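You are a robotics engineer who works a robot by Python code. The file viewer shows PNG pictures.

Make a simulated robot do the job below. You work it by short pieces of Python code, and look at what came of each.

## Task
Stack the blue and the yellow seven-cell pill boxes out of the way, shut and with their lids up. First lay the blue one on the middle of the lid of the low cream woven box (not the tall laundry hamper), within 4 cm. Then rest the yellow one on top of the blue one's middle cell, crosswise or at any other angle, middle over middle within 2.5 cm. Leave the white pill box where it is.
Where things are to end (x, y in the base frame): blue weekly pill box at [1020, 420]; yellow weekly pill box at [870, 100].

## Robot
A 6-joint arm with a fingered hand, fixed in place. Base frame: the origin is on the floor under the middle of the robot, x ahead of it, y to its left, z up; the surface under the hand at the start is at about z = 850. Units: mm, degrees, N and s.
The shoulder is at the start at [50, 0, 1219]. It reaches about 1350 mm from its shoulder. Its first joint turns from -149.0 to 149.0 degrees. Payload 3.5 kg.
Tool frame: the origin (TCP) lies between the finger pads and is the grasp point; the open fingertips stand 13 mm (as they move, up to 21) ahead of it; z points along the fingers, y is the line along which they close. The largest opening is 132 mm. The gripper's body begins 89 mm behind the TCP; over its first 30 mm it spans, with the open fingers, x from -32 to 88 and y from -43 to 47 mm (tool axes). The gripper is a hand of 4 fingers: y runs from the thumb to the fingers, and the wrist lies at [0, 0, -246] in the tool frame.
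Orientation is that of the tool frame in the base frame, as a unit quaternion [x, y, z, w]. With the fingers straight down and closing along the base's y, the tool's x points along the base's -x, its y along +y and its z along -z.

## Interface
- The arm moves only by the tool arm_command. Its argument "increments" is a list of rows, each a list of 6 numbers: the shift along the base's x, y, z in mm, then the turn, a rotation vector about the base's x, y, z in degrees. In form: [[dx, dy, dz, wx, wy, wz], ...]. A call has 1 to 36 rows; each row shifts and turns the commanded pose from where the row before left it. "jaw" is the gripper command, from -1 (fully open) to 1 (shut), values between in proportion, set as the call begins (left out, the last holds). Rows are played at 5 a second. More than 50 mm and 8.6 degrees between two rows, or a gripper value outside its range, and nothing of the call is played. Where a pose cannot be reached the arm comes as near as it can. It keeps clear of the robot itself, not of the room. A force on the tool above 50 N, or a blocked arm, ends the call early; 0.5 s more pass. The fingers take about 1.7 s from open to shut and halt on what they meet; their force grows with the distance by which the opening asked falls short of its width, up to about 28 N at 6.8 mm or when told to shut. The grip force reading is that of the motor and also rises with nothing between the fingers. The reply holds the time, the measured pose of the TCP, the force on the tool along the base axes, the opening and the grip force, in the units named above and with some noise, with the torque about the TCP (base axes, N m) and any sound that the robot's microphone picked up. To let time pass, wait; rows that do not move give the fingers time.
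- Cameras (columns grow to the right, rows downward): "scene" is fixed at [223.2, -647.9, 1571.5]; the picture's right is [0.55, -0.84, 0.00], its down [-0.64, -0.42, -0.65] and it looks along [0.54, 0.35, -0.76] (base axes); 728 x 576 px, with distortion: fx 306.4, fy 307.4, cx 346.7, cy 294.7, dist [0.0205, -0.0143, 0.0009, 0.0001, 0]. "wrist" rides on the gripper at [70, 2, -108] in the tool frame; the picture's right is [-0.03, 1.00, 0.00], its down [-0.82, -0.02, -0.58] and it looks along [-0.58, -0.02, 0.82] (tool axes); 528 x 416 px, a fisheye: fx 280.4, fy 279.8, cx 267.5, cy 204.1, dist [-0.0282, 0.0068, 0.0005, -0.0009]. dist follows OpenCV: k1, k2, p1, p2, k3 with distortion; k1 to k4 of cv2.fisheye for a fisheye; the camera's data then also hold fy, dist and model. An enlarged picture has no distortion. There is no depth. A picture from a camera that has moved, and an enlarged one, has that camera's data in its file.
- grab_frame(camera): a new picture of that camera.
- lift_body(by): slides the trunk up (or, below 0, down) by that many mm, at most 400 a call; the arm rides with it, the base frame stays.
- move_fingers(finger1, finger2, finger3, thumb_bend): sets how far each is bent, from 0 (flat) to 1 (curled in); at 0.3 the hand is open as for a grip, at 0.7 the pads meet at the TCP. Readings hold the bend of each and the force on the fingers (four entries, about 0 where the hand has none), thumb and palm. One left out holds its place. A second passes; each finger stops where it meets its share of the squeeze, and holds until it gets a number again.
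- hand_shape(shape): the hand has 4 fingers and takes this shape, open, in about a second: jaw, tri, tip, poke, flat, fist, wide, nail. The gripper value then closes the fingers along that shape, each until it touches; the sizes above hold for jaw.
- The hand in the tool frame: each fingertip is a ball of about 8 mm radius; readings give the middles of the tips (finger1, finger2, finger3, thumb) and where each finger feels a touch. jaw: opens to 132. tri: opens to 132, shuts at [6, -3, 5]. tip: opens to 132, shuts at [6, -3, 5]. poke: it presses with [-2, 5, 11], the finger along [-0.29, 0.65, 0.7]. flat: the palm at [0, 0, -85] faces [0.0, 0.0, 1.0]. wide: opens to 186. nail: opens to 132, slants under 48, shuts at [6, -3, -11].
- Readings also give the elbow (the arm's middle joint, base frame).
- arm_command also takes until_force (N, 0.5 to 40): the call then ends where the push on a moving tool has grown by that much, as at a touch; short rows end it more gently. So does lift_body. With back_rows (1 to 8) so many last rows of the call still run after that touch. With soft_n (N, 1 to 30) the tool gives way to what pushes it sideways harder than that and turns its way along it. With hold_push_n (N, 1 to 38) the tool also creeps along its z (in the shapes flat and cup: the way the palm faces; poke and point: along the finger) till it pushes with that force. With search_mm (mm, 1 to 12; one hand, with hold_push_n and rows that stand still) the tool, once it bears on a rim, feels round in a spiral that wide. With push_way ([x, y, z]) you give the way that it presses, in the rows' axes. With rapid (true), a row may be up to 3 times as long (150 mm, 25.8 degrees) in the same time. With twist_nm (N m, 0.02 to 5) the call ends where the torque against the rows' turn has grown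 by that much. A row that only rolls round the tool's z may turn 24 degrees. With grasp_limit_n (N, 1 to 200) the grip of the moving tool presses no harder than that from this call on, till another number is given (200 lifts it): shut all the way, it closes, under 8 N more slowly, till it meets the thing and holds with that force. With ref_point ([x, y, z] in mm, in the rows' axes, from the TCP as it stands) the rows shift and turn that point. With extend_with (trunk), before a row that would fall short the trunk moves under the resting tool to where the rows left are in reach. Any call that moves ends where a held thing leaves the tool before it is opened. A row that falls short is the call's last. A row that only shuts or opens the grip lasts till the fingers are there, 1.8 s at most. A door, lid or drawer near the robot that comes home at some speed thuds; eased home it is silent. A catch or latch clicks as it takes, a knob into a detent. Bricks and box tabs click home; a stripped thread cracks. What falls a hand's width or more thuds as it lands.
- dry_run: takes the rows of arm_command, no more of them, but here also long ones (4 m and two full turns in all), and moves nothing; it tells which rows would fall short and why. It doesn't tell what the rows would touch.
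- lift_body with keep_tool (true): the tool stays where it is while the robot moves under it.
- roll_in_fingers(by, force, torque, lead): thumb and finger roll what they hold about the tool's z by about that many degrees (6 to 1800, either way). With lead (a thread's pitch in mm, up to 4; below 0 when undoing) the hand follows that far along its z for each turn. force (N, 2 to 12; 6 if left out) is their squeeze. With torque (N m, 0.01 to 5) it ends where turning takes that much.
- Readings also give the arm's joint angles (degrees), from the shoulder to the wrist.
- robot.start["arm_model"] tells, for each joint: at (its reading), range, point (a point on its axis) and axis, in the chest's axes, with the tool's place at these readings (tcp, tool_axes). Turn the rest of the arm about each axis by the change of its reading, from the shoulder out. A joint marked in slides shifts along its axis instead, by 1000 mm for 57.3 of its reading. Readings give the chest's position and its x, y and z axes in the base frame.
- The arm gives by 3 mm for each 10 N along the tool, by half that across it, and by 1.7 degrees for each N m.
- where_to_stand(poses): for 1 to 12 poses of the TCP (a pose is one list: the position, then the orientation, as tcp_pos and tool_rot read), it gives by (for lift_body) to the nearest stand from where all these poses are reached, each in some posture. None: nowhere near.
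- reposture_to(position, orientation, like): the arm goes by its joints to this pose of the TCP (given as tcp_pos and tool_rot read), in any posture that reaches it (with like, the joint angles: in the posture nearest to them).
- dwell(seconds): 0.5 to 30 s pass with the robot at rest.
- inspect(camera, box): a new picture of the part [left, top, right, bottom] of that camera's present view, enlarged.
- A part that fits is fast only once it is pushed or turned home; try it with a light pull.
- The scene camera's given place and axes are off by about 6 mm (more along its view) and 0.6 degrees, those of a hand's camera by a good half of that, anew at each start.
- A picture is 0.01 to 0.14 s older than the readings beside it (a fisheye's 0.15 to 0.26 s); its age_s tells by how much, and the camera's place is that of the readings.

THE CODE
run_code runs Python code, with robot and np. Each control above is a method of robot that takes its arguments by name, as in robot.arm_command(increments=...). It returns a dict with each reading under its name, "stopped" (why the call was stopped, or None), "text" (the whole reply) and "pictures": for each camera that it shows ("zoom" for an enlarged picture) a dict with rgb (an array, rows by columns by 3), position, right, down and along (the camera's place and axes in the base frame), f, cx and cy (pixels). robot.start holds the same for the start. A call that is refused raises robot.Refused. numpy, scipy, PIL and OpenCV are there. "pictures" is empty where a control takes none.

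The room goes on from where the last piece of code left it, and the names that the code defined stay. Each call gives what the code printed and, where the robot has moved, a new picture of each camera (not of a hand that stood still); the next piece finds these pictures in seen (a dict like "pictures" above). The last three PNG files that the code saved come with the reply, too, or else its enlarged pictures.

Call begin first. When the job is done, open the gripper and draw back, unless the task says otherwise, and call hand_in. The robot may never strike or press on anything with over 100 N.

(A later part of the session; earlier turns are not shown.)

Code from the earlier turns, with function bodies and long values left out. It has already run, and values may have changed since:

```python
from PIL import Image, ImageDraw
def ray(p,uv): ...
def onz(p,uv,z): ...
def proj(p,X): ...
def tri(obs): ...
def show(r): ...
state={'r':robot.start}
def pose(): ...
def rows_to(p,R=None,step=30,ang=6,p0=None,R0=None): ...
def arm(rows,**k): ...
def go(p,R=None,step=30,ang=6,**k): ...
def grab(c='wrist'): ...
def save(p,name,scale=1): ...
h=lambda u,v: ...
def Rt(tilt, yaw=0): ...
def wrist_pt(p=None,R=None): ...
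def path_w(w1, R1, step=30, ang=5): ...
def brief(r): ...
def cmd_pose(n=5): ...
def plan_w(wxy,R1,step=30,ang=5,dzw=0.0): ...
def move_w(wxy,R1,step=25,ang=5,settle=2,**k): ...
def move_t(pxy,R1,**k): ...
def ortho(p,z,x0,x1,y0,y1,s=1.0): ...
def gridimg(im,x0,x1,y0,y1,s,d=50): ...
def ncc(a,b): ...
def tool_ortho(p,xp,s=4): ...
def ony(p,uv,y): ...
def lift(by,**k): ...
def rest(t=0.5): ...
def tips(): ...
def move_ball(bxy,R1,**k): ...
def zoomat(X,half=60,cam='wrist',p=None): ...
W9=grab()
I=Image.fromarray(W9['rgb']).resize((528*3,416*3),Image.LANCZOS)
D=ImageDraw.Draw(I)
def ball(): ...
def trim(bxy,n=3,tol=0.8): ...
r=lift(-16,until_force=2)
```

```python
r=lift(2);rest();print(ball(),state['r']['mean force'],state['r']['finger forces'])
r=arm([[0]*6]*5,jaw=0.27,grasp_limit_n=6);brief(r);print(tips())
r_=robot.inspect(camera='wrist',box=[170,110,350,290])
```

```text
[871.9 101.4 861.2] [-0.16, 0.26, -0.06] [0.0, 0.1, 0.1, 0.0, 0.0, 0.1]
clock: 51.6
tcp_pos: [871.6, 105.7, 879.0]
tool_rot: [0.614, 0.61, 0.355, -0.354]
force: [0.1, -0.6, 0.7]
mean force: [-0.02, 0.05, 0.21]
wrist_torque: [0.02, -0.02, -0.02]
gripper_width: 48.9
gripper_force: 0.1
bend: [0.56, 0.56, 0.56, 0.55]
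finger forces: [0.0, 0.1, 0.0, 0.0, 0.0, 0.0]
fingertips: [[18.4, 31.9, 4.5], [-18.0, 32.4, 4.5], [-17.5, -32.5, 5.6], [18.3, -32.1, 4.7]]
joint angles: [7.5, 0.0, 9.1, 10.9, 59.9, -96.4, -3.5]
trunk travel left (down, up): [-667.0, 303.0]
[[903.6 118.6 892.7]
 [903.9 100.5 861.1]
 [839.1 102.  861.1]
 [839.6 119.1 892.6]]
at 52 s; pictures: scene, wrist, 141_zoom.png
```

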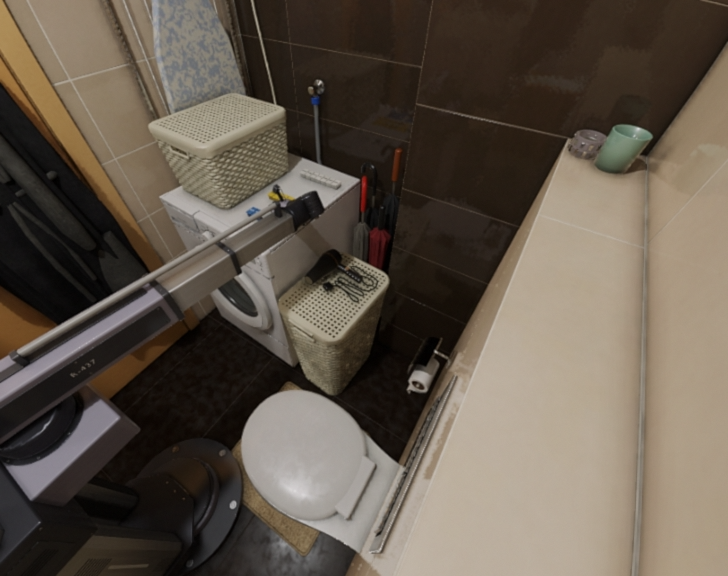

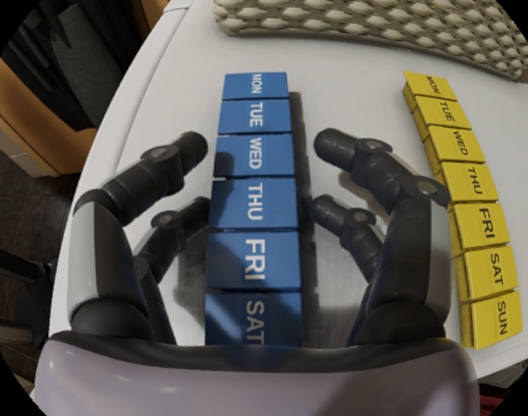

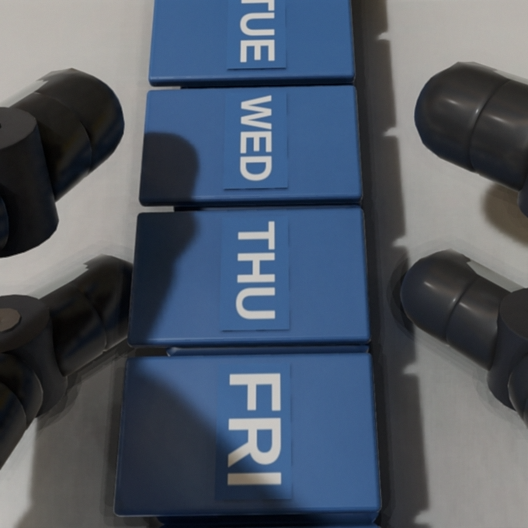

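```python
r=arm([[-1.5,-3,0,0,0,0]]+[[0]*6]*3);print(ball())
r=arm([[0]*6]*6,jaw=0.58,grasp_limit_n=6);brief(r);print(tips())
r=rest();brief(r)
r_=robot.inspect(camera='wrist',box=[170,110,350,290])
```

```text
[870.4  98.4 860.7]
clock: 55.2
tcp_pos: [870.5, 103.0, 878.6]
tool_rot: [0.614, 0.61, 0.355, -0.354]
force: [0.5, 0.7, 1.5]
mean force: [0.0, -0.03, 0.6]
wrist_torque: [0.0, -0.05, -0.01]
gripper_width: 27.9
gripper_force: 0.1
bend: [0.62, 0.6, 0.6, 0.62]
finger forces: [0.0, 3.7, 3.8, 0.1, 0.1, 0.0]
fingertips: [[18.2, 21.7, 4.5], [-17.7, 24.3, 6.1], [-18.0, -24.8, 5.7], [17.7, -21.9, 4.9]]
touch: [-, [-18.3, 17.7, 5.4], [-18.4, -17.9, 5.6], -]
joint angles: [7.7, 0.0, 9.1, 10.8, 59.9, -96.5, -3.6]
trunk travel left (down, up): [-667.0, 303.0]
[[892.3 115.8 892.1]
 [894.8  99.3 860.2]
 [845.6  99.1 860.2]
 [848.7 116.2 891.6]]
clock: 55.7
tcp_pos: [870.6, 103.0, 878.5]
tool_rot: [0.614, 0.61, 0.355, -0.354]
force: [-0.6, 0.4, 0.8]
mean force: [-0.23, 0.33, 0.39]
wrist_torque: [0.04, 0.02, -0.02]
gripper_width: 28.6
gripper_force: 0.1
bend: [0.62, 0.6, 0.6, 0.62]
finger forces: [0.0, 4.9, 4.9, 0.0, 0.0, 0.0]
fingertips: [[18.2, 21.7, 4.5], [-18.0, 24.1, 4.6], [-18.0, -24.8, 5.7], [17.7, -21.9, 4.9]]
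touch: [-, [-17.7, 17.9, 5.8], [-17.7, -17.4, 6.2], -]
joint angles: [7.7, 0.0, 9.1, 10.8, 59.8, -96.5, -3.6]
trunk travel left (down, up): [-667.0, 303.0]
at 56 s; pictures: scene, wrist, 146_zoom.png
```

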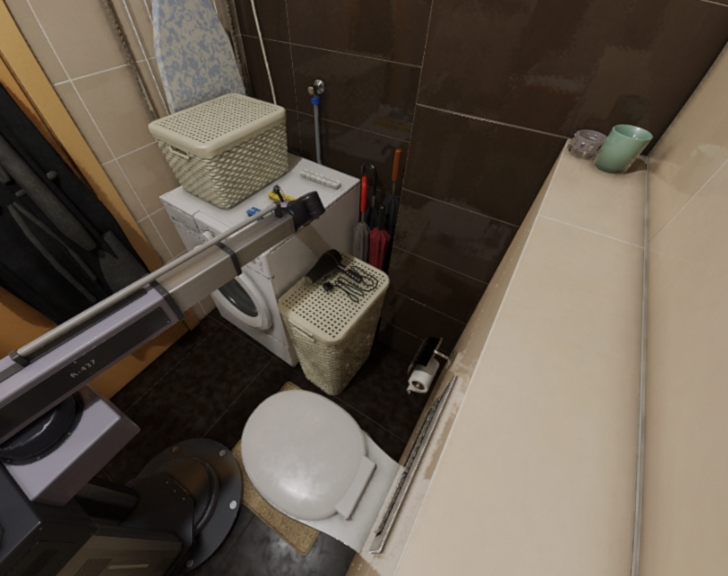

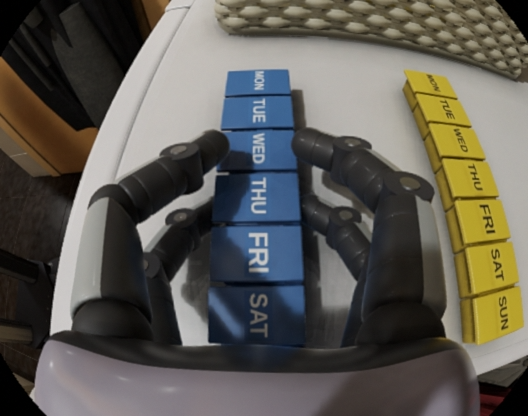

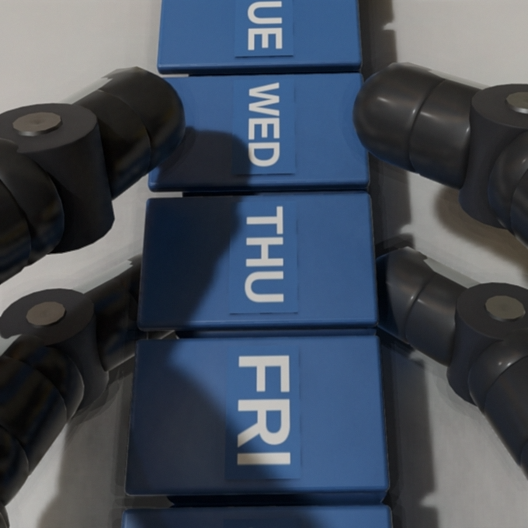

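```python
r=arm([[0]*6]*6,jaw=0.68,grasp_limit_n=10);brief(r)
Wg=grab();Pg=pose()
r=lift(6);r=lift(10);r=rest(1);brief(r)
Wl=grab()
save(np.hstack([Wg['rgb'][40:360,150:380],Wl['rgb'][40:360,150:380]]),'c.png',2.2)
```

```text
clock: 58.0
tcp_pos: [870.4, 102.8, 878.8]
tool_rot: [0.613, 0.61, 0.354, -0.354]
force: [1.0, -0.1, 2.2]
mean force: [0.04, -0.09, 1.02]
wrist_torque: [-0.02, -0.01, -0.01]
gripper_width: 21.0
gripper_force: 0.0
bend: [0.64, 0.6, 0.6, 0.64]
finger forces: [0.0, 9.1, 8.9, 0.0, 0.0, 0.0]
fingertips: [[18.2, 17.7, 5.0], [-18.3, 23.5, 6.8], [-18.4, -23.4, 7.1], [18.1, -17.9, 4.8]]
touch: [-, [-18.3, 17.9, 7.7], [-17.8, -18.8, 6.3], -]
joint angles: [7.7, 0.0, 9.1, 10.8, 59.9, -96.5, -3.6]
trunk travel left (down, up): [-667.0, 303.0]
clock: 60.8
tcp_pos: [870.7, 103.1, 894.5]
tool_rot: [0.614, 0.61, 0.355, -0.354]
force: [0.6, -0.1, -0.9]
mean force: [0.03, 0.26, -1.0]
wrist_torque: [-0.02, -0.01, -0.02]
gripper_width: 21.7
gripper_force: 0.1
bend: [0.64, 0.61, 0.61, 0.64]
finger forces: [0.0, 20.7, 20.6, 0.0, 0.0, 0.0]
fingertips: [[18.2, 17.7, 5.0], [-17.6, 22.9, 5.4], [-18.2, -22.7, 5.8], [18.1, -17.9, 4.8]]
touch: [-, [-18.4, 18.4, 5.9], [-17.9, -19.1, 6.5], -]
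joint angles: [7.7, 0.0, 9.1, 10.8, 59.9, -96.5, -3.6]
trunk travel left (down, up): [-683.0, 287.0]
at 61 s; pictures: scene, wrist, c.png
```

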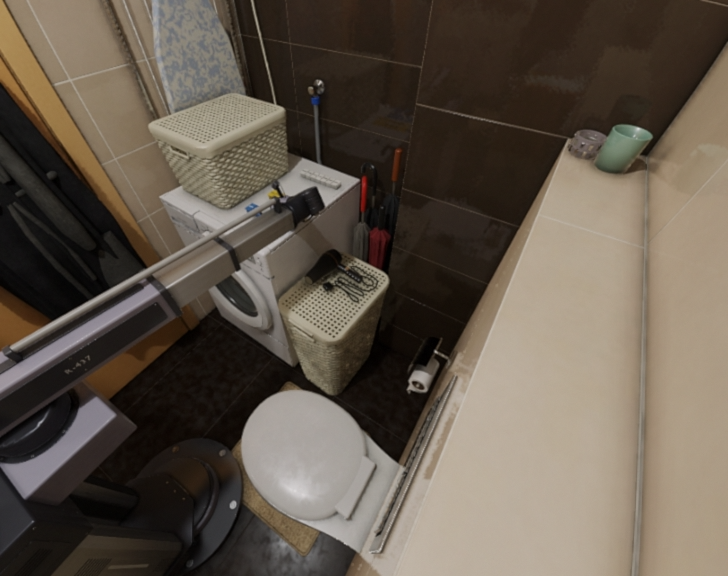

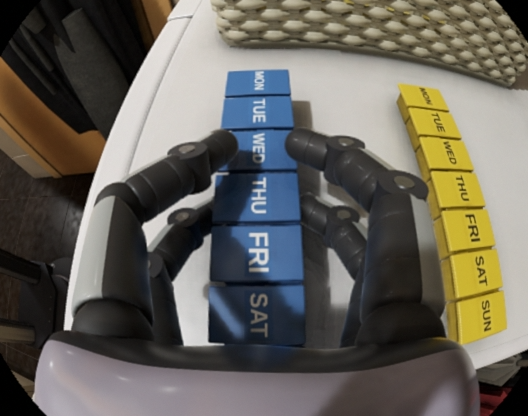

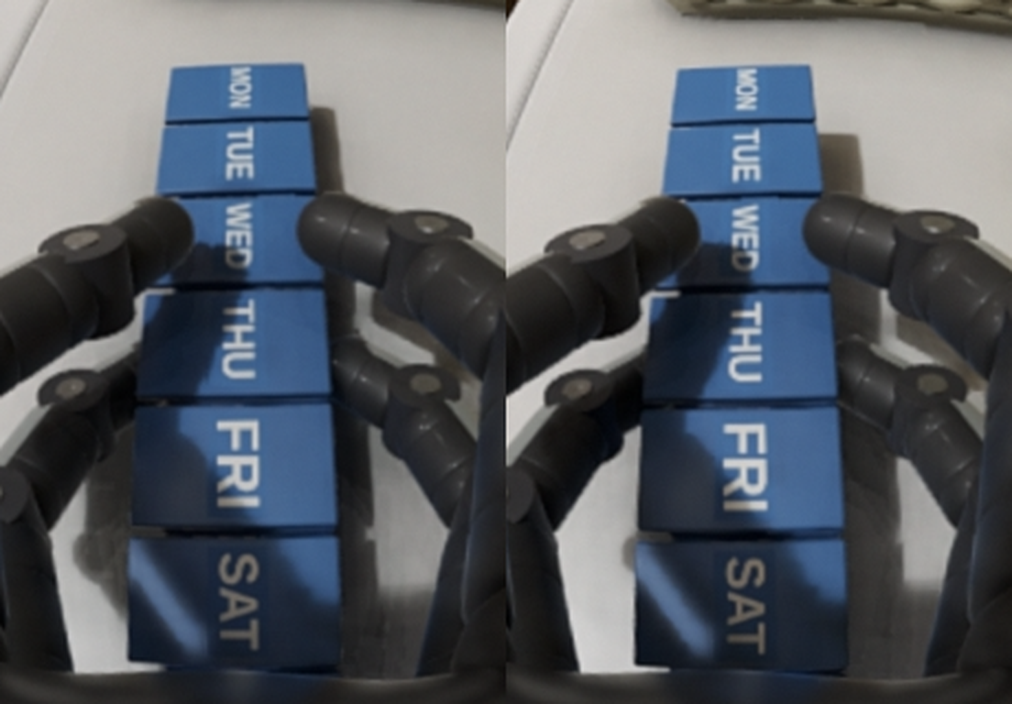

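```python
r=lift(100);print(r['stopped'],r['finger forces'])
r=lift(185);r=rest(0.5);brief(r);print(ball())
Wl2=grab()
save(np.hstack([Wg['rgb'][40:360,150:380],Wl2['rgb'][40:360,150:380]]),'c.png',2.2)
```

```text
None [0.0, 22.5, 22.5, 0.1, 0.0, 0.0]
clock: 65.5
tcp_pos: [871.0, 102.2, 1179.8]
tool_rot: [0.613, 0.61, 0.355, -0.355]
force: [0.1, -0.1, -0.4]
mean force: [0.2, 0.06, -0.29]
wrist_torque: [0.0, 0.04, 0.02]
gripper_width: 21.7
gripper_force: 0.0
bend: [0.64, 0.61, 0.61, 0.64]
finger forces: [0.1, 22.5, 22.5, 0.0, 0.0, 0.1]
fingertips: [[18.2, 17.7, 5.0], [-17.6, 22.9, 5.4], [-18.2, -22.7, 5.8], [18.1, -17.9, 4.8]]
touch: [-, [-17.9, 17.6, 5.7], [-17.8, -17.8, 5.6], -]
joint angles: [7.7, 0.0, 9.1, 10.8, 60.1, -96.6, -3.6]
trunk travel left (down, up): [-968.0, 2.0]
[ 871.    98.2 1161.5]
at 66 s; pictures: scene, wrist, c.png
```

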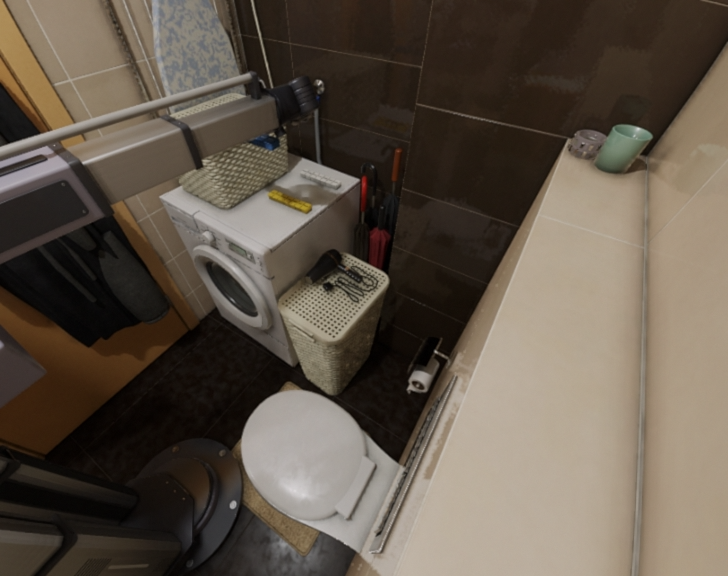

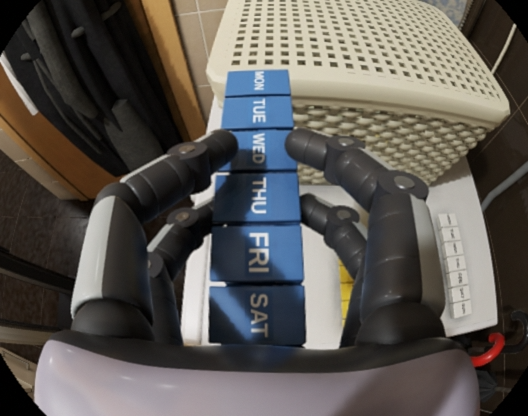

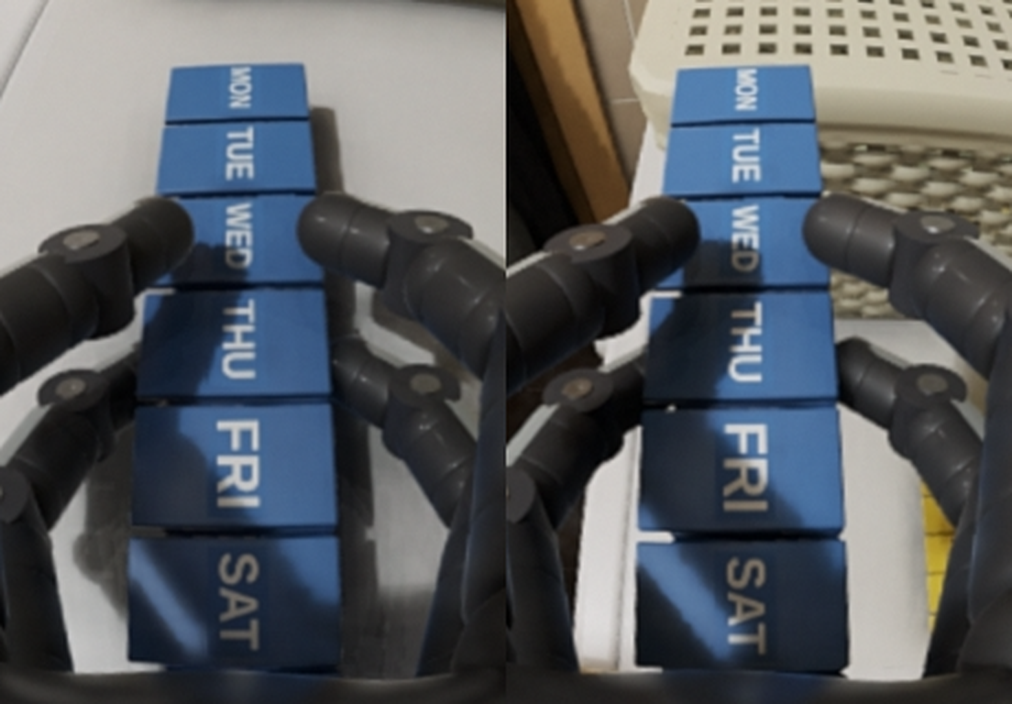

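```python
r=move_ball([1018,420],Rt(60,-91.5),step=18,ang=3.2)
if r:
    brief(r);rest();print(ball())
    Wl3=grab()
    save(np.hstack([Wg['rgb'][40:360,150:380],Wl3['rgb'][40:360,150:380]]),'c.png',2.2)
    save(gridimg(ortho(Wl3,1112,780,1260,230,630,2),780,1260,230,630,2),'o.png')
```

```text
clock: 72.3
tcp_pos: [1023.6, 417.4, 1178.4]
tool_rot: [0.867, -0.008, 0.498, 0.009]
force: [-0.2, -0.2, 0.2]
mean force: [-0.04, 0.06, -0.49]
wrist_torque: [0.01, -0.01, 0.03]
gripper_width: 21.7
gripper_force: 0.0
bend: [0.64, 0.61, 0.61, 0.64]
finger forces: [0.0, 22.4, 22.4, 0.0, 0.1, 0.0]
fingertips: [[18.2, 17.7, 5.0], [-17.6, 22.9, 5.4], [-17.3, -23.1, 5.8], [18.1, -17.9, 4.8]]
touch: [-, [-18.2, 17.9, 5.3], [-18.0, -18.0, 6.0], -]
joint angles: [-29.1, 0.0, 10.4, 12.0, -40.9, -42.0, 138.9]
trunk travel left (down, up): [-968.0, 2.0]
[1019.6  417.7 1160.4]
at 73 s; pictures: scene, wrist, c.png, o.png
```

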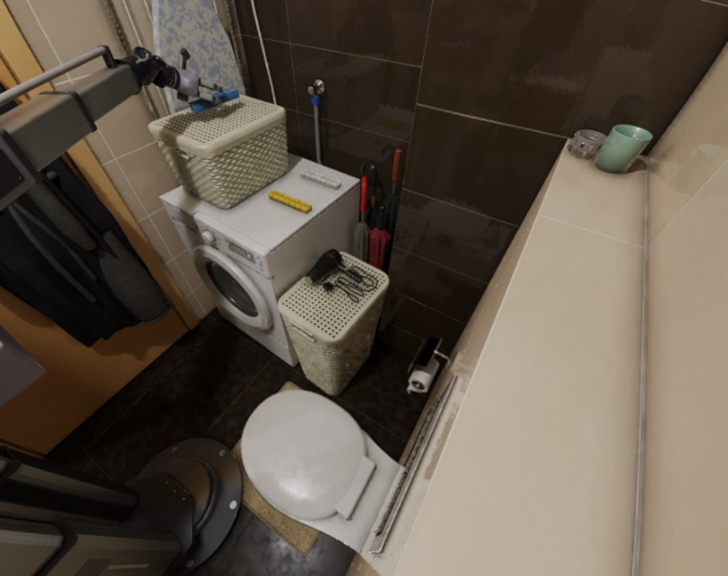

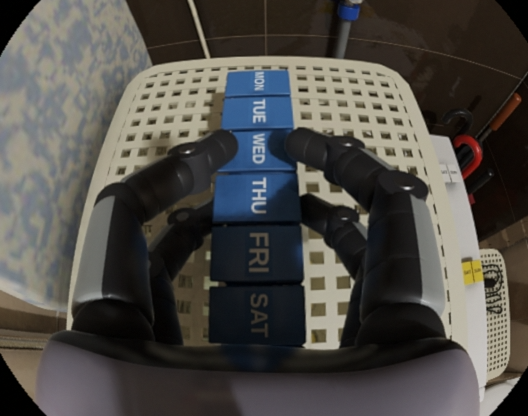

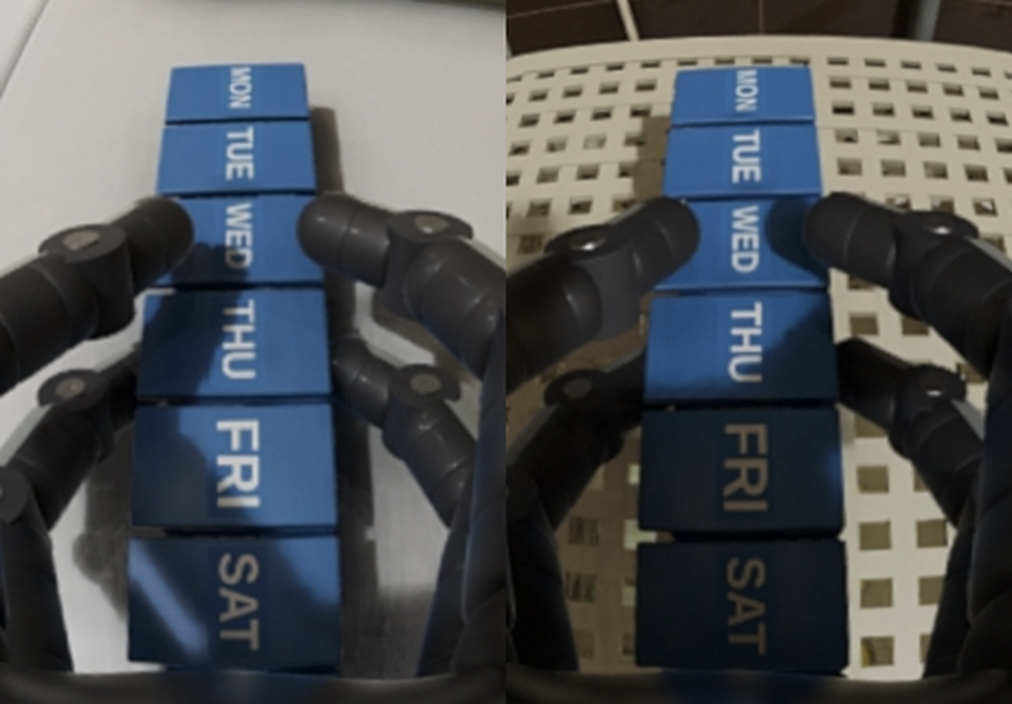

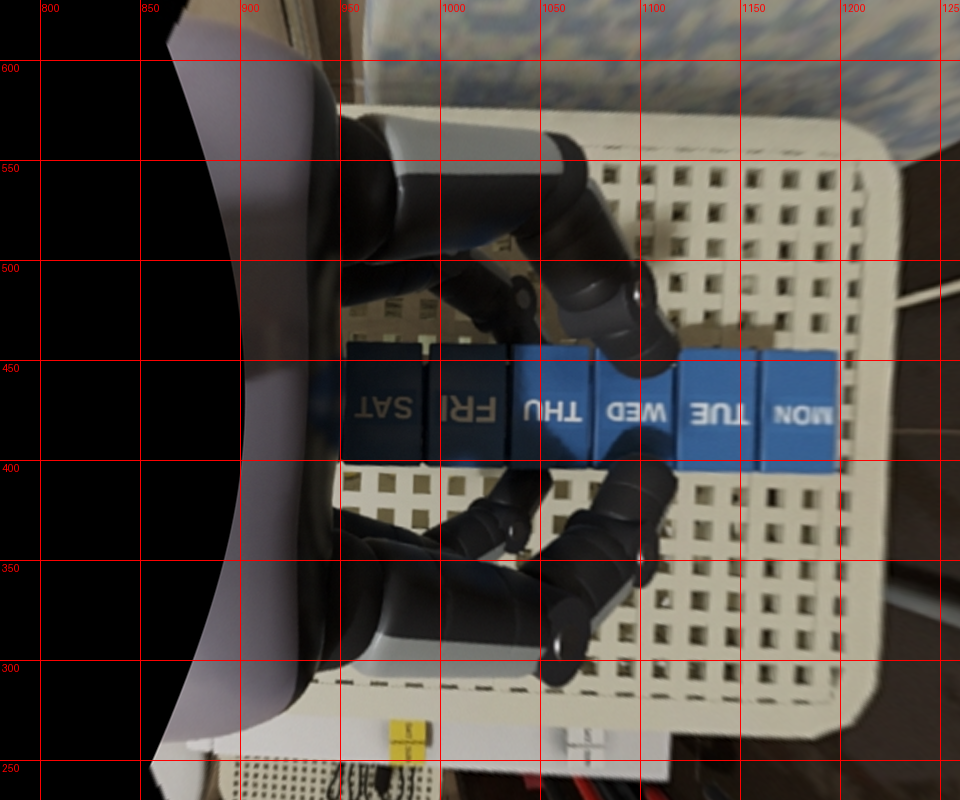

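```python
r=lift(-20,until_force=2);print(r['stopped'],ball())
if not r['stopped']:
    r=lift(-28,until_force=2);print(r['stopped'],ball())
r=rest();brief(r);print(ball())
Wl4=grab()
save(np.hstack([Wg['rgb'][40:360,150:380],Wl4['rgb'][40:360,150:380]]),'c.png',2.2)
```

```text
None [1020.5  419.6 1140.6]
the force on the tool changed by as much as was asked; the commanded pose is now the measured one [1019.9  418.3 1119. ]
clock: 77.2
tcp_pos: [1024.0, 418.3, 1136.8]
tool_rot: [0.868, -0.007, 0.497, 0.007]
force: [0.5, -0.8, 0.4]
mean force: [-0.46, -0.03, 0.64]
wrist_torque: [0.05, -0.01, 0.0]
gripper_width: 21.7
gripper_force: 0.1
bend: [0.64, 0.61, 0.61, 0.64]
finger forces: [0.1, 22.9, 23.0, 0.0, 0.0, 0.0]
fingertips: [[18.2, 17.7, 5.0], [-17.6, 22.9, 5.4], [-17.3, -23.1, 5.8], [18.1, -17.9, 4.8]]
touch: [-, [-17.6, 17.6, 6.0], [-18.3, -17.7, 6.0], -]
joint angles: [-29.1, 0.0, 10.4, 12.0, -40.8, -42.0, 138.9]
trunk travel left (down, up): [-927.0, 43.0]
[1020.   418.4 1118.9]
at 77 s; pictures: scene, wrist, c.png
```

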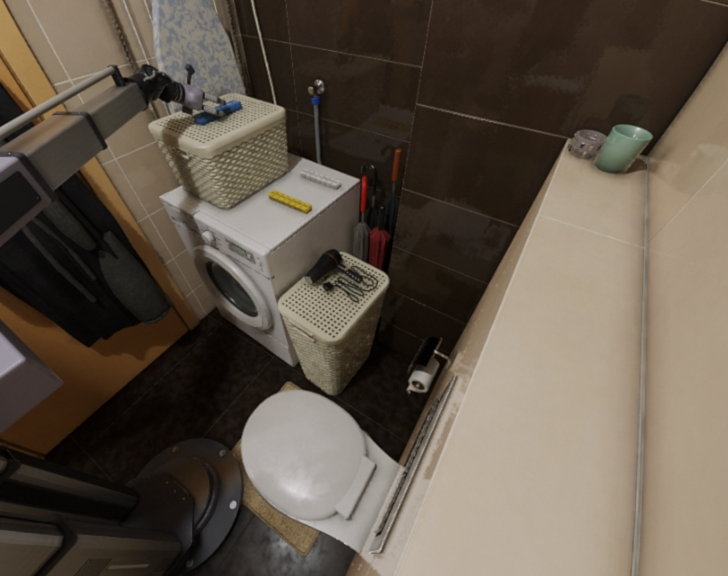

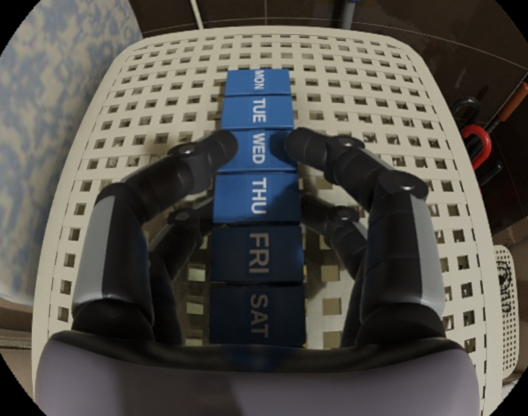

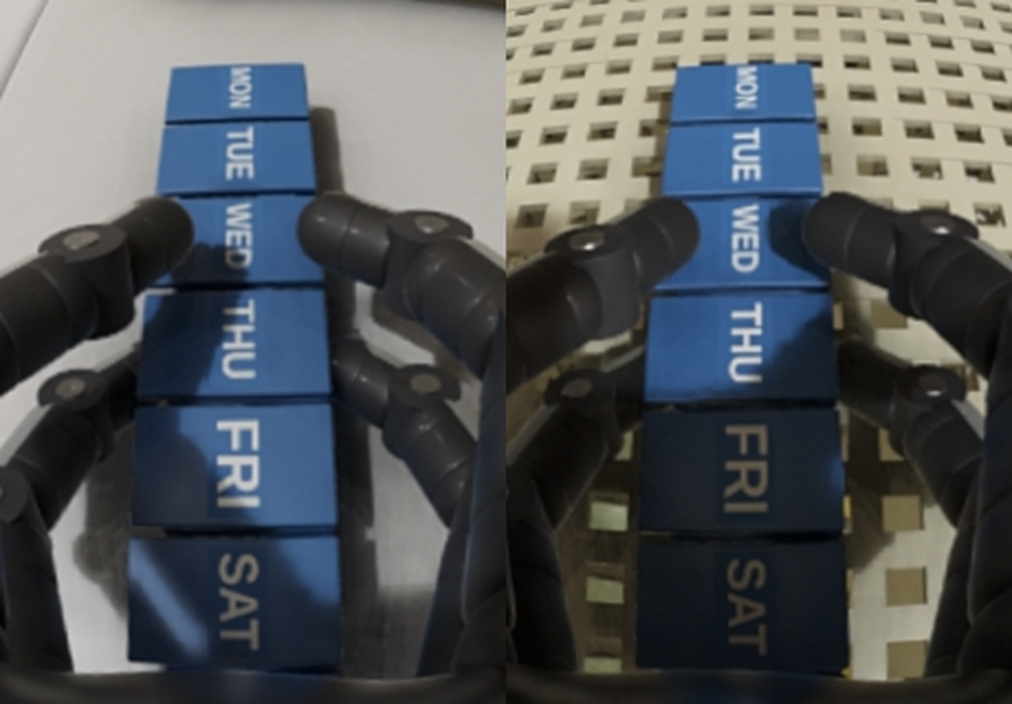

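```python
r_=robot.inspect(camera='scene',box=[160,65,280,155])
```

```text
at 77 s; pictures: 175_zoom.png
```

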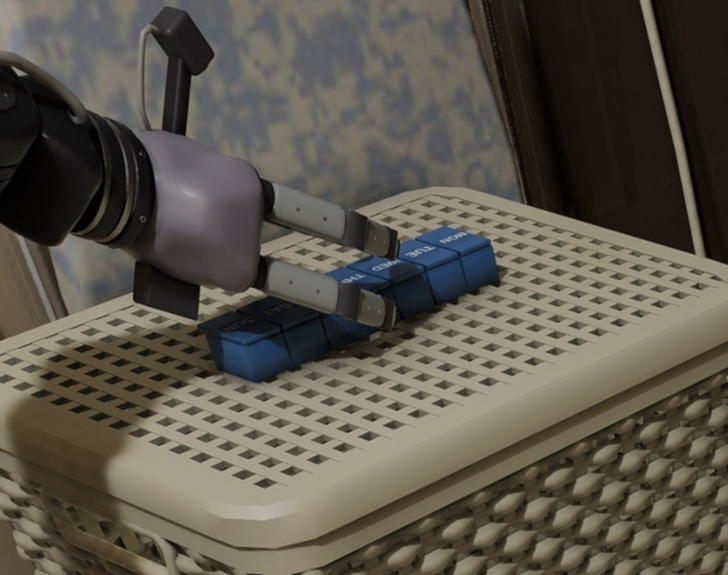

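```python
r=arm([[0]*6]*4,jaw=0.5);print(r['finger forces'],r['gripper_width'])
r=arm([[0]*6]*4,jaw=0.3);print(r['finger forces'],r['gripper_width'])
r=arm([[0]*6]*5,jaw=-0.15);brief(r);print(tips())
```

```text
[0.0, 17.6, 17.7, 0.1, 0.0, 0.0] 32.3
[0.0, 1.9, 1.9, 0.0, 0.0, 0.1] 43.1
clock: 82.4
tcp_pos: [1024.2, 418.3, 1136.7]
tool_rot: [0.868, -0.008, 0.497, 0.009]
force: [-0.1, -0.3, 0.3]
mean force: [-0.15, 0.17, -0.13]
wrist_torque: [0.01, -0.01, -0.05]
gripper_width: 75.3
gripper_force: 0.1
bend: [0.47, 0.47, 0.47, 0.48]
finger forces: [0.0, 0.1, 0.0, 0.0, 0.0, 0.0]
fingertips: [[17.8, 45.3, 6.1], [-18.4, 45.6, 5.2], [-17.8, -46.0, 5.7], [18.2, -45.6, 4.8]]
joint angles: [-29.1, 0.0, 10.4, 12.0, -40.9, -42.0, 138.9]
trunk travel left (down, up): [-927.0, 43.0]
[[1037.4  372.8 1149.3]
 [1018.3  372.7 1118.5]
 [1021.2  464.2 1118.1]
 [1038.6  463.7 1149.6]]
at 82 s; pictures: scene, wrist
```

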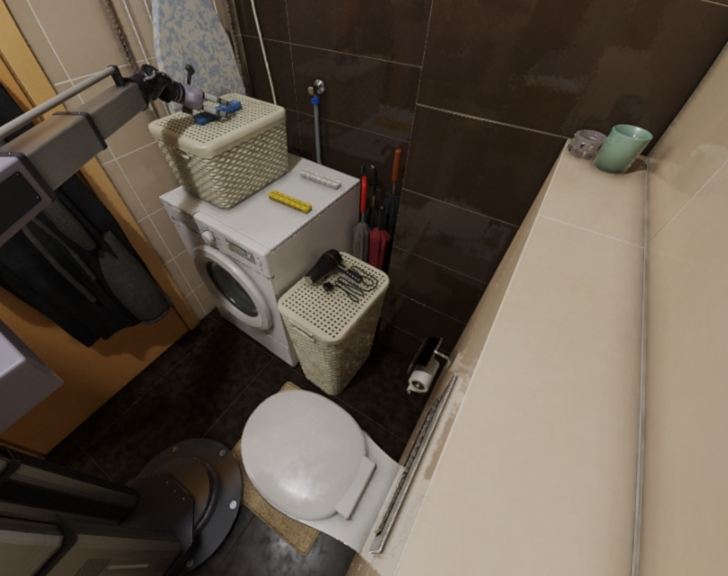

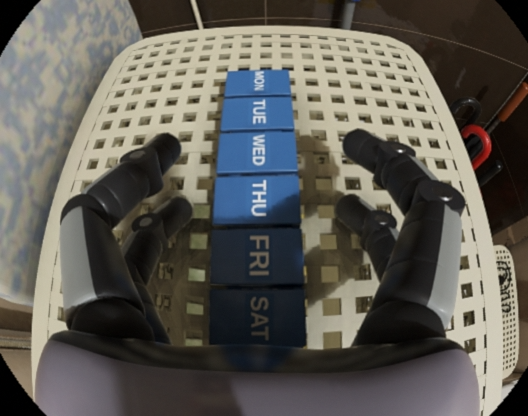

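```python
r=lift(41);print(r['stopped'],ball())
w=wrist_pt()
r=move_w(w[:2],Rt(68,-91.5));print(ball())
rest();WB=grab()
r=move_ball([1000,110],Rt(68),step=22,ang=4);brief(r)
r=move_ball([1000,110],Rt(60));print(ball())
rest();WB2=grab()
```

```text
None [1020.8  419.6 1158.9]
[1038.9  420.1 1192.4]
clock: 91.4
tcp_pos: [1001.1, 109.6, 1210.3]
tool_rot: [0.586, 0.586, 0.392, -0.399]
force: [-0.1, -0.7, -0.1]
mean force: [-0.35, -0.15, 0.47]
wrist_torque: [0.0, 0.0, 0.04]
gripper_width: 75.4
gripper_force: 0.0
bend: [0.47, 0.47, 0.47, 0.48]
finger forces: [0.1, 0.1, 0.1, 0.0, 0.0, 0.0]
fingertips: [[17.8, 45.3, 6.1], [-18.4, 45.6, 5.2], [-17.8, -46.0, 5.7], [18.2, -45.6, 4.8]]
joint angles: [7.2, 0.0, 13.0, 14.4, 68.0, -97.0, -2.3]
trunk travel left (down, up): [-968.0, 2.0]
[1000.2  107.3 1162.4]
at 93 s; pictures: scene, wrist
```

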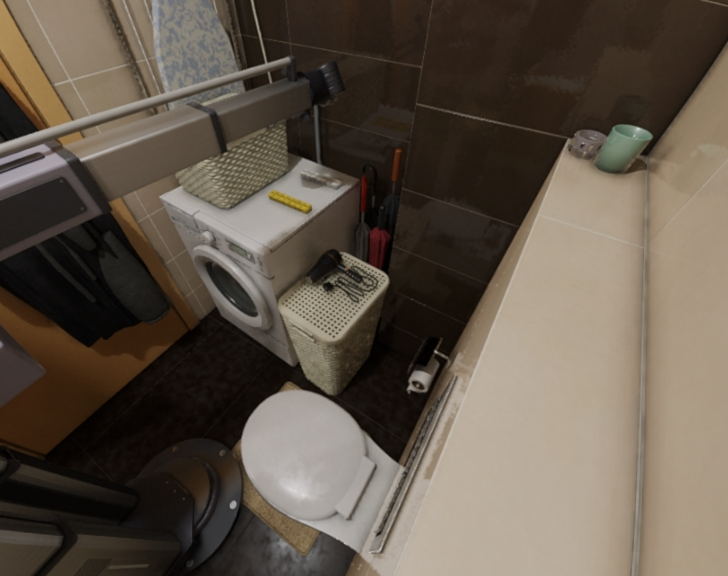

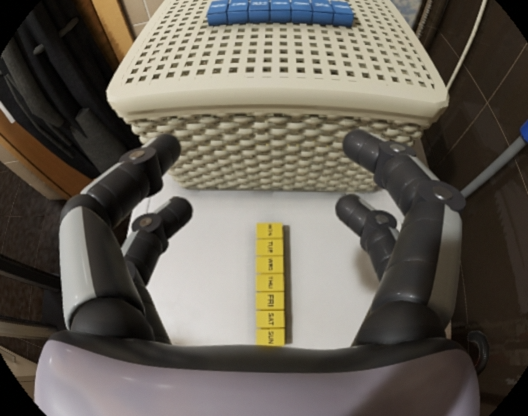

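```python
r=lift(-260);rest();print(r['stopped'],ball())
W10=grab()
save(gridimg(ortho(W10,875,930,1070,-20,230,4),930,1070,-20,230,4,20),'o.png')
```

```text
None [999.  108.1 901.2]
at 97 s; pictures: scene, wrist, o.png
```

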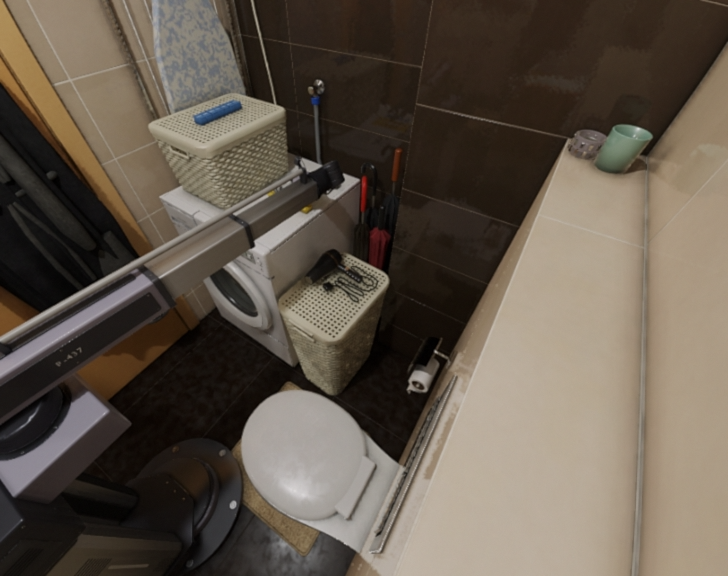

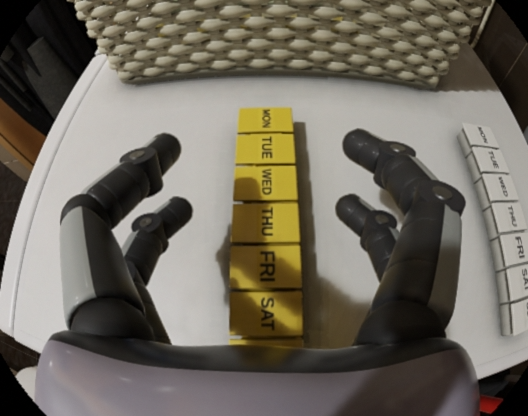

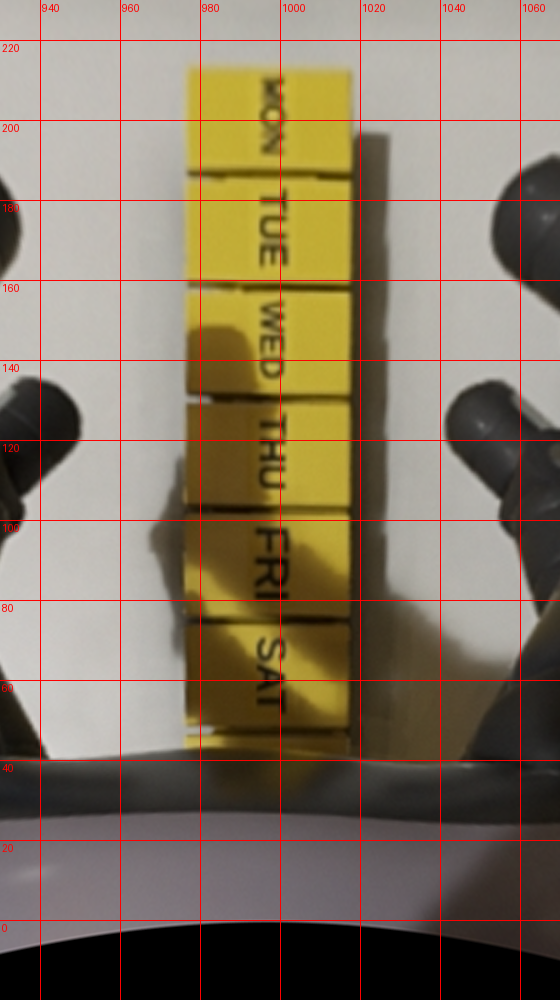

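```python
trim([1003,110.8])
r=lift(-28);rest();print(ball())
trim([1003,110.8])
r=lift(-17,until_force=2);print(r['stopped']);rest();print(tips(),state['r']['mean force'],state['r']['finger forces'])
r=lift(2);rest();print(ball(),state['r']['mean force'],state['r']['finger forces'])
r=arm([[0]*6]*5,jaw=0.27,grasp_limit_n=6);brief(r);print(ball())
r_=robot.inspect(camera='wrist',box=[170,110,350,290])
```

```text
ball [1002.4  110.1  901.8]
[1001.4  110.9  873.2]
ball [1002.9  110.5  875.1]
the force on the tool changed by as much as was asked; the commanded pose is now the measured one
[[1047.5  129.9  888.6]
 [1047.8  111.2  857.6]
 [ 956.2  111.6  858. ]
 [ 956.6  128.9  889.2]] [0.29, -0.24, 2.23] [0.0, 1.9, 0.6, 0.0, 0.0, 0.0]
[1002.1  110.5  860.8] [-0.33, 0.24, -0.34] [0.1, 0.0, 0.0, 0.0, 0.0, 0.0]
clock: 107.0
tcp_pos: [1002.4, 114.7, 879.2]
tool_rot: [0.611, 0.612, 0.353, -0.358]
force: [-0.6, -0.8, 0.9]
mean force: [-0.27, 0.19, 0.18]
wrist_torque: [0.0, -0.01, 0.0]
gripper_width: 48.0
gripper_force: 0.2
bend: [0.56, 0.55, 0.56, 0.55]
finger forces: [0.1, 0.0, 0.0, 0.0, 0.1, 0.1]
fingertips: [[17.3, 32.2, 5.5], [-18.2, 31.6, 5.4], [-17.1, -31.5, 4.6], [18.4, -31.1, 4.9]]
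joint angles: [5.9, 0.0, 13.0, 14.4, 60.2, -95.4, -2.8]
trunk travel left (down, up): [-667.0, 303.0]
[1002.4  110.3  861.4]
at 107 s; pictures: scene, wrist, 222_zoom.png
```

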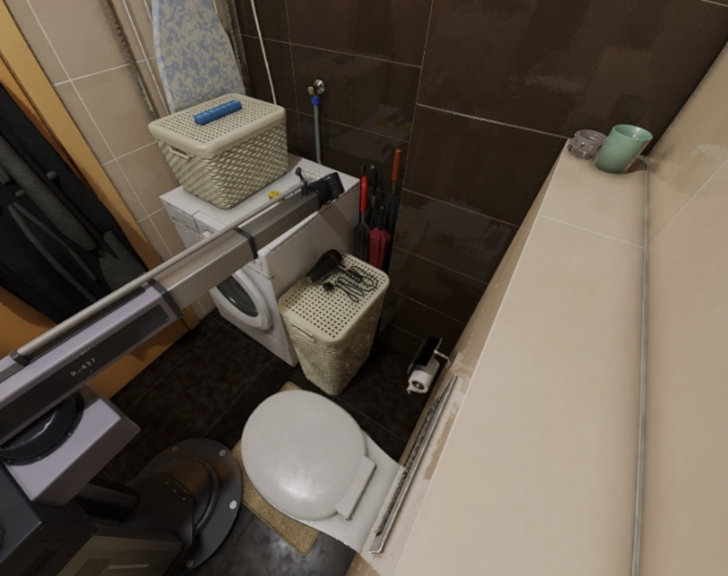

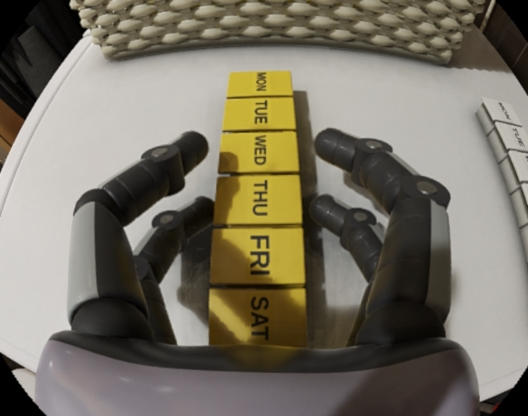

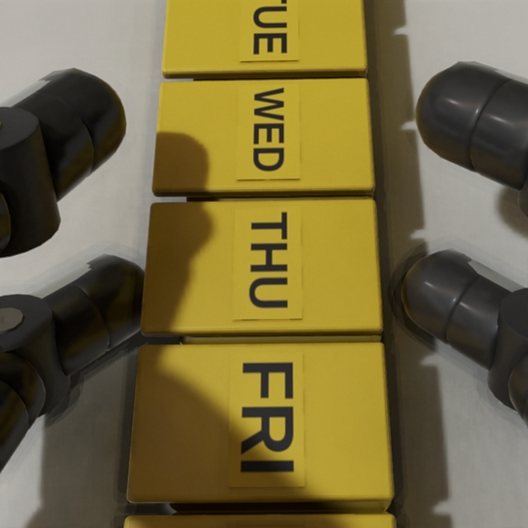

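```python
r=arm([[0]*6]*7,jaw=0.58,grasp_limit_n=6);brief(r)
ok=abs(r['fingertips'][1][1]-r['fingertips'][2][1]-49)<3
print(ok)
if ok:
    r=arm([[0]*6]*6,jaw=0.66,grasp_limit_n=10);print(r['finger forces'],ball())
    Wg=grab();by0=ball()
    r=lift(6);r=lift(10);r=rest(1);brief(r)
    Wl=grab()
    save(np.hstack([Wg['rgb'][40:360,150:380],Wl['rgb'][40:360,150:380]]),'c.png',2.2)
```

```text
clock: 109.7
tcp_pos: [1002.3, 114.5, 879.3]
tool_rot: [0.61, 0.612, 0.354, -0.358]
force: [0.7, -1.1, 1.4]
mean force: [0.15, -0.09, 0.07]
wrist_torque: [-0.03, 0.01, 0.02]
gripper_width: 28.3
gripper_force: 0.0
bend: [0.62, 0.6, 0.6, 0.61]
finger forces: [0.0, 4.0, 4.0, 0.0, 0.0, 0.0]
fingertips: [[18.4, 22.5, 4.9], [-18.2, 24.0, 6.0], [-18.0, -24.0, 5.5], [17.4, -22.5, 5.0]]
touch: [-, [-17.7, 17.6, 5.4], [-18.2, -18.1, 6.7], -]
joint angles: [5.9, 0.0, 13.0, 14.4, 60.2, -95.4, -2.8]
trunk travel left (down, up): [-667.0, 303.0]
True
[0.0, 7.2, 7.0, 0.1, 0.1, 0.1] [1002.9  110.9  860.6]
clock: 114.5
tcp_pos: [1001.1, 115.8, 896.0]
tool_rot: [0.612, 0.612, 0.353, -0.356]
force: [-0.2, 0.7, -0.6]
mean force: [-0.4, 0.13, -0.71]
wrist_torque: [0.0, 0.02, 0.0]
gripper_width: 23.3
gripper_force: 0.1
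bend: [0.63, 0.61, 0.61, 0.63]
finger forces: [0.0, 17.2, 17.3, 0.0, 0.0, 0.1]
fingertips: [[17.8, 19.0, 4.6], [-18.2, 22.4, 6.0], [-17.9, -22.7, 6.0], [17.8, -18.4, 4.5]]
touch: [-, [-18.5, 18.3, 5.7], [-17.4, -18.3, 6.8], -]
joint angles: [5.9, 0.0, 13.0, 14.4, 60.0, -95.3, -2.8]
trunk travel left (down, up): [-683.0, 287.0]
at 115 s; pictures: scene, wrist, c.png
```

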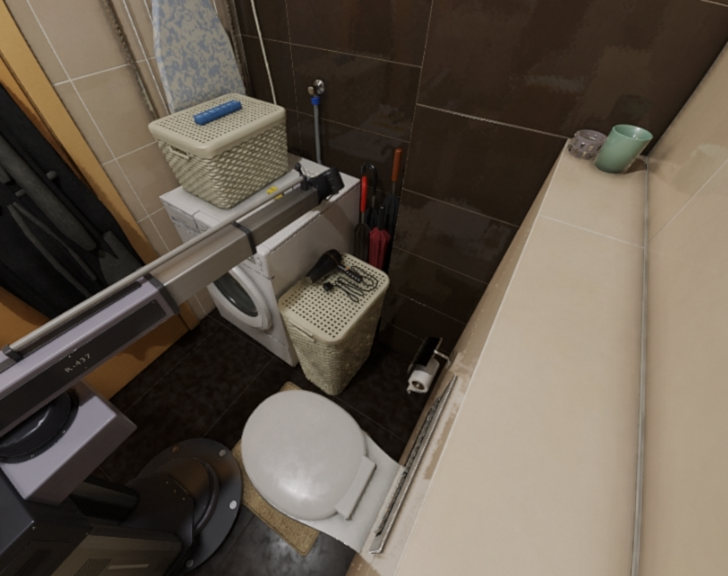

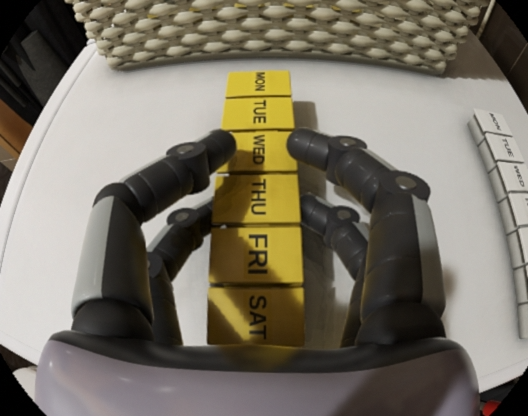

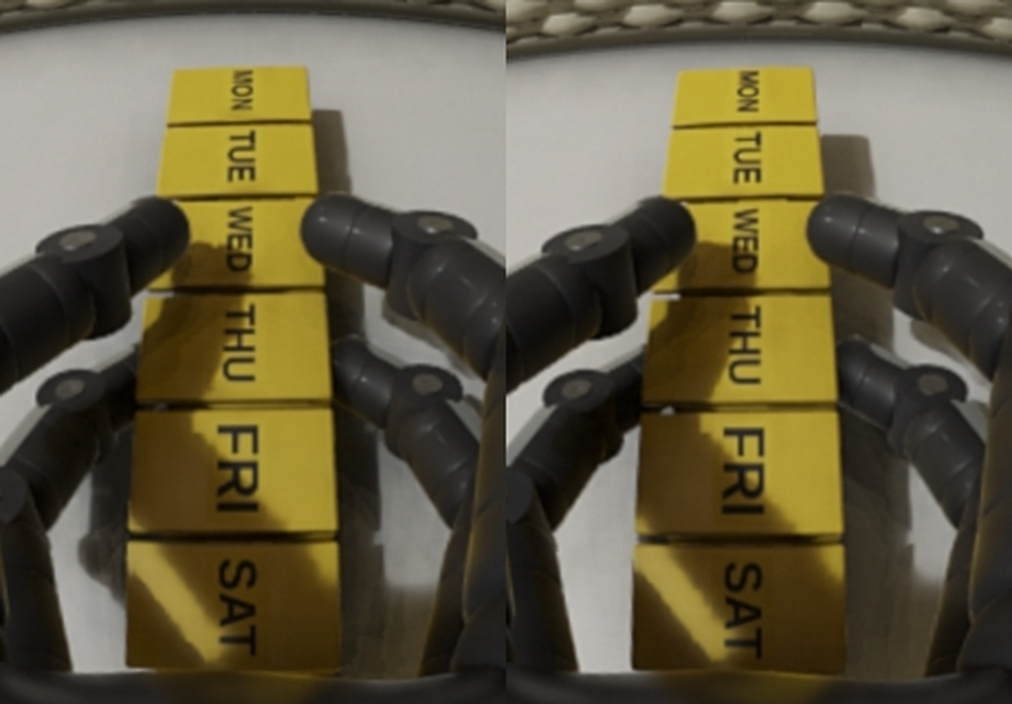

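```python
r=arm([[0,-10,0,0,0,0],[0]*6])
r=lift(100);print(r['stopped'],r['finger forces'])
r=lift(186);r=rest(0.5);print(r['stopped'],ball())
r=move_ball([1020,260],Rt(60),step=15);rest();print(r['stopped'],ball())
Wl2=grab()
save(np.hstack([Wg['rgb'][40:360,150:380],Wl2['rgb'][40:360,150:380]]),'c.png',2.2)
save(gridimg(ortho(Wl2,1133,880,1160,300,500,3),880,1160,300,500,3,20),'o.png')
```

```text
None [0.0, 21.7, 21.7, 0.0, 0.0, 0.0]
None [1002.4  102.9 1163.7]
None [1005.4  139.2 1162.1]
at 122 s; pictures: scene, wrist, c.png, o.png
```

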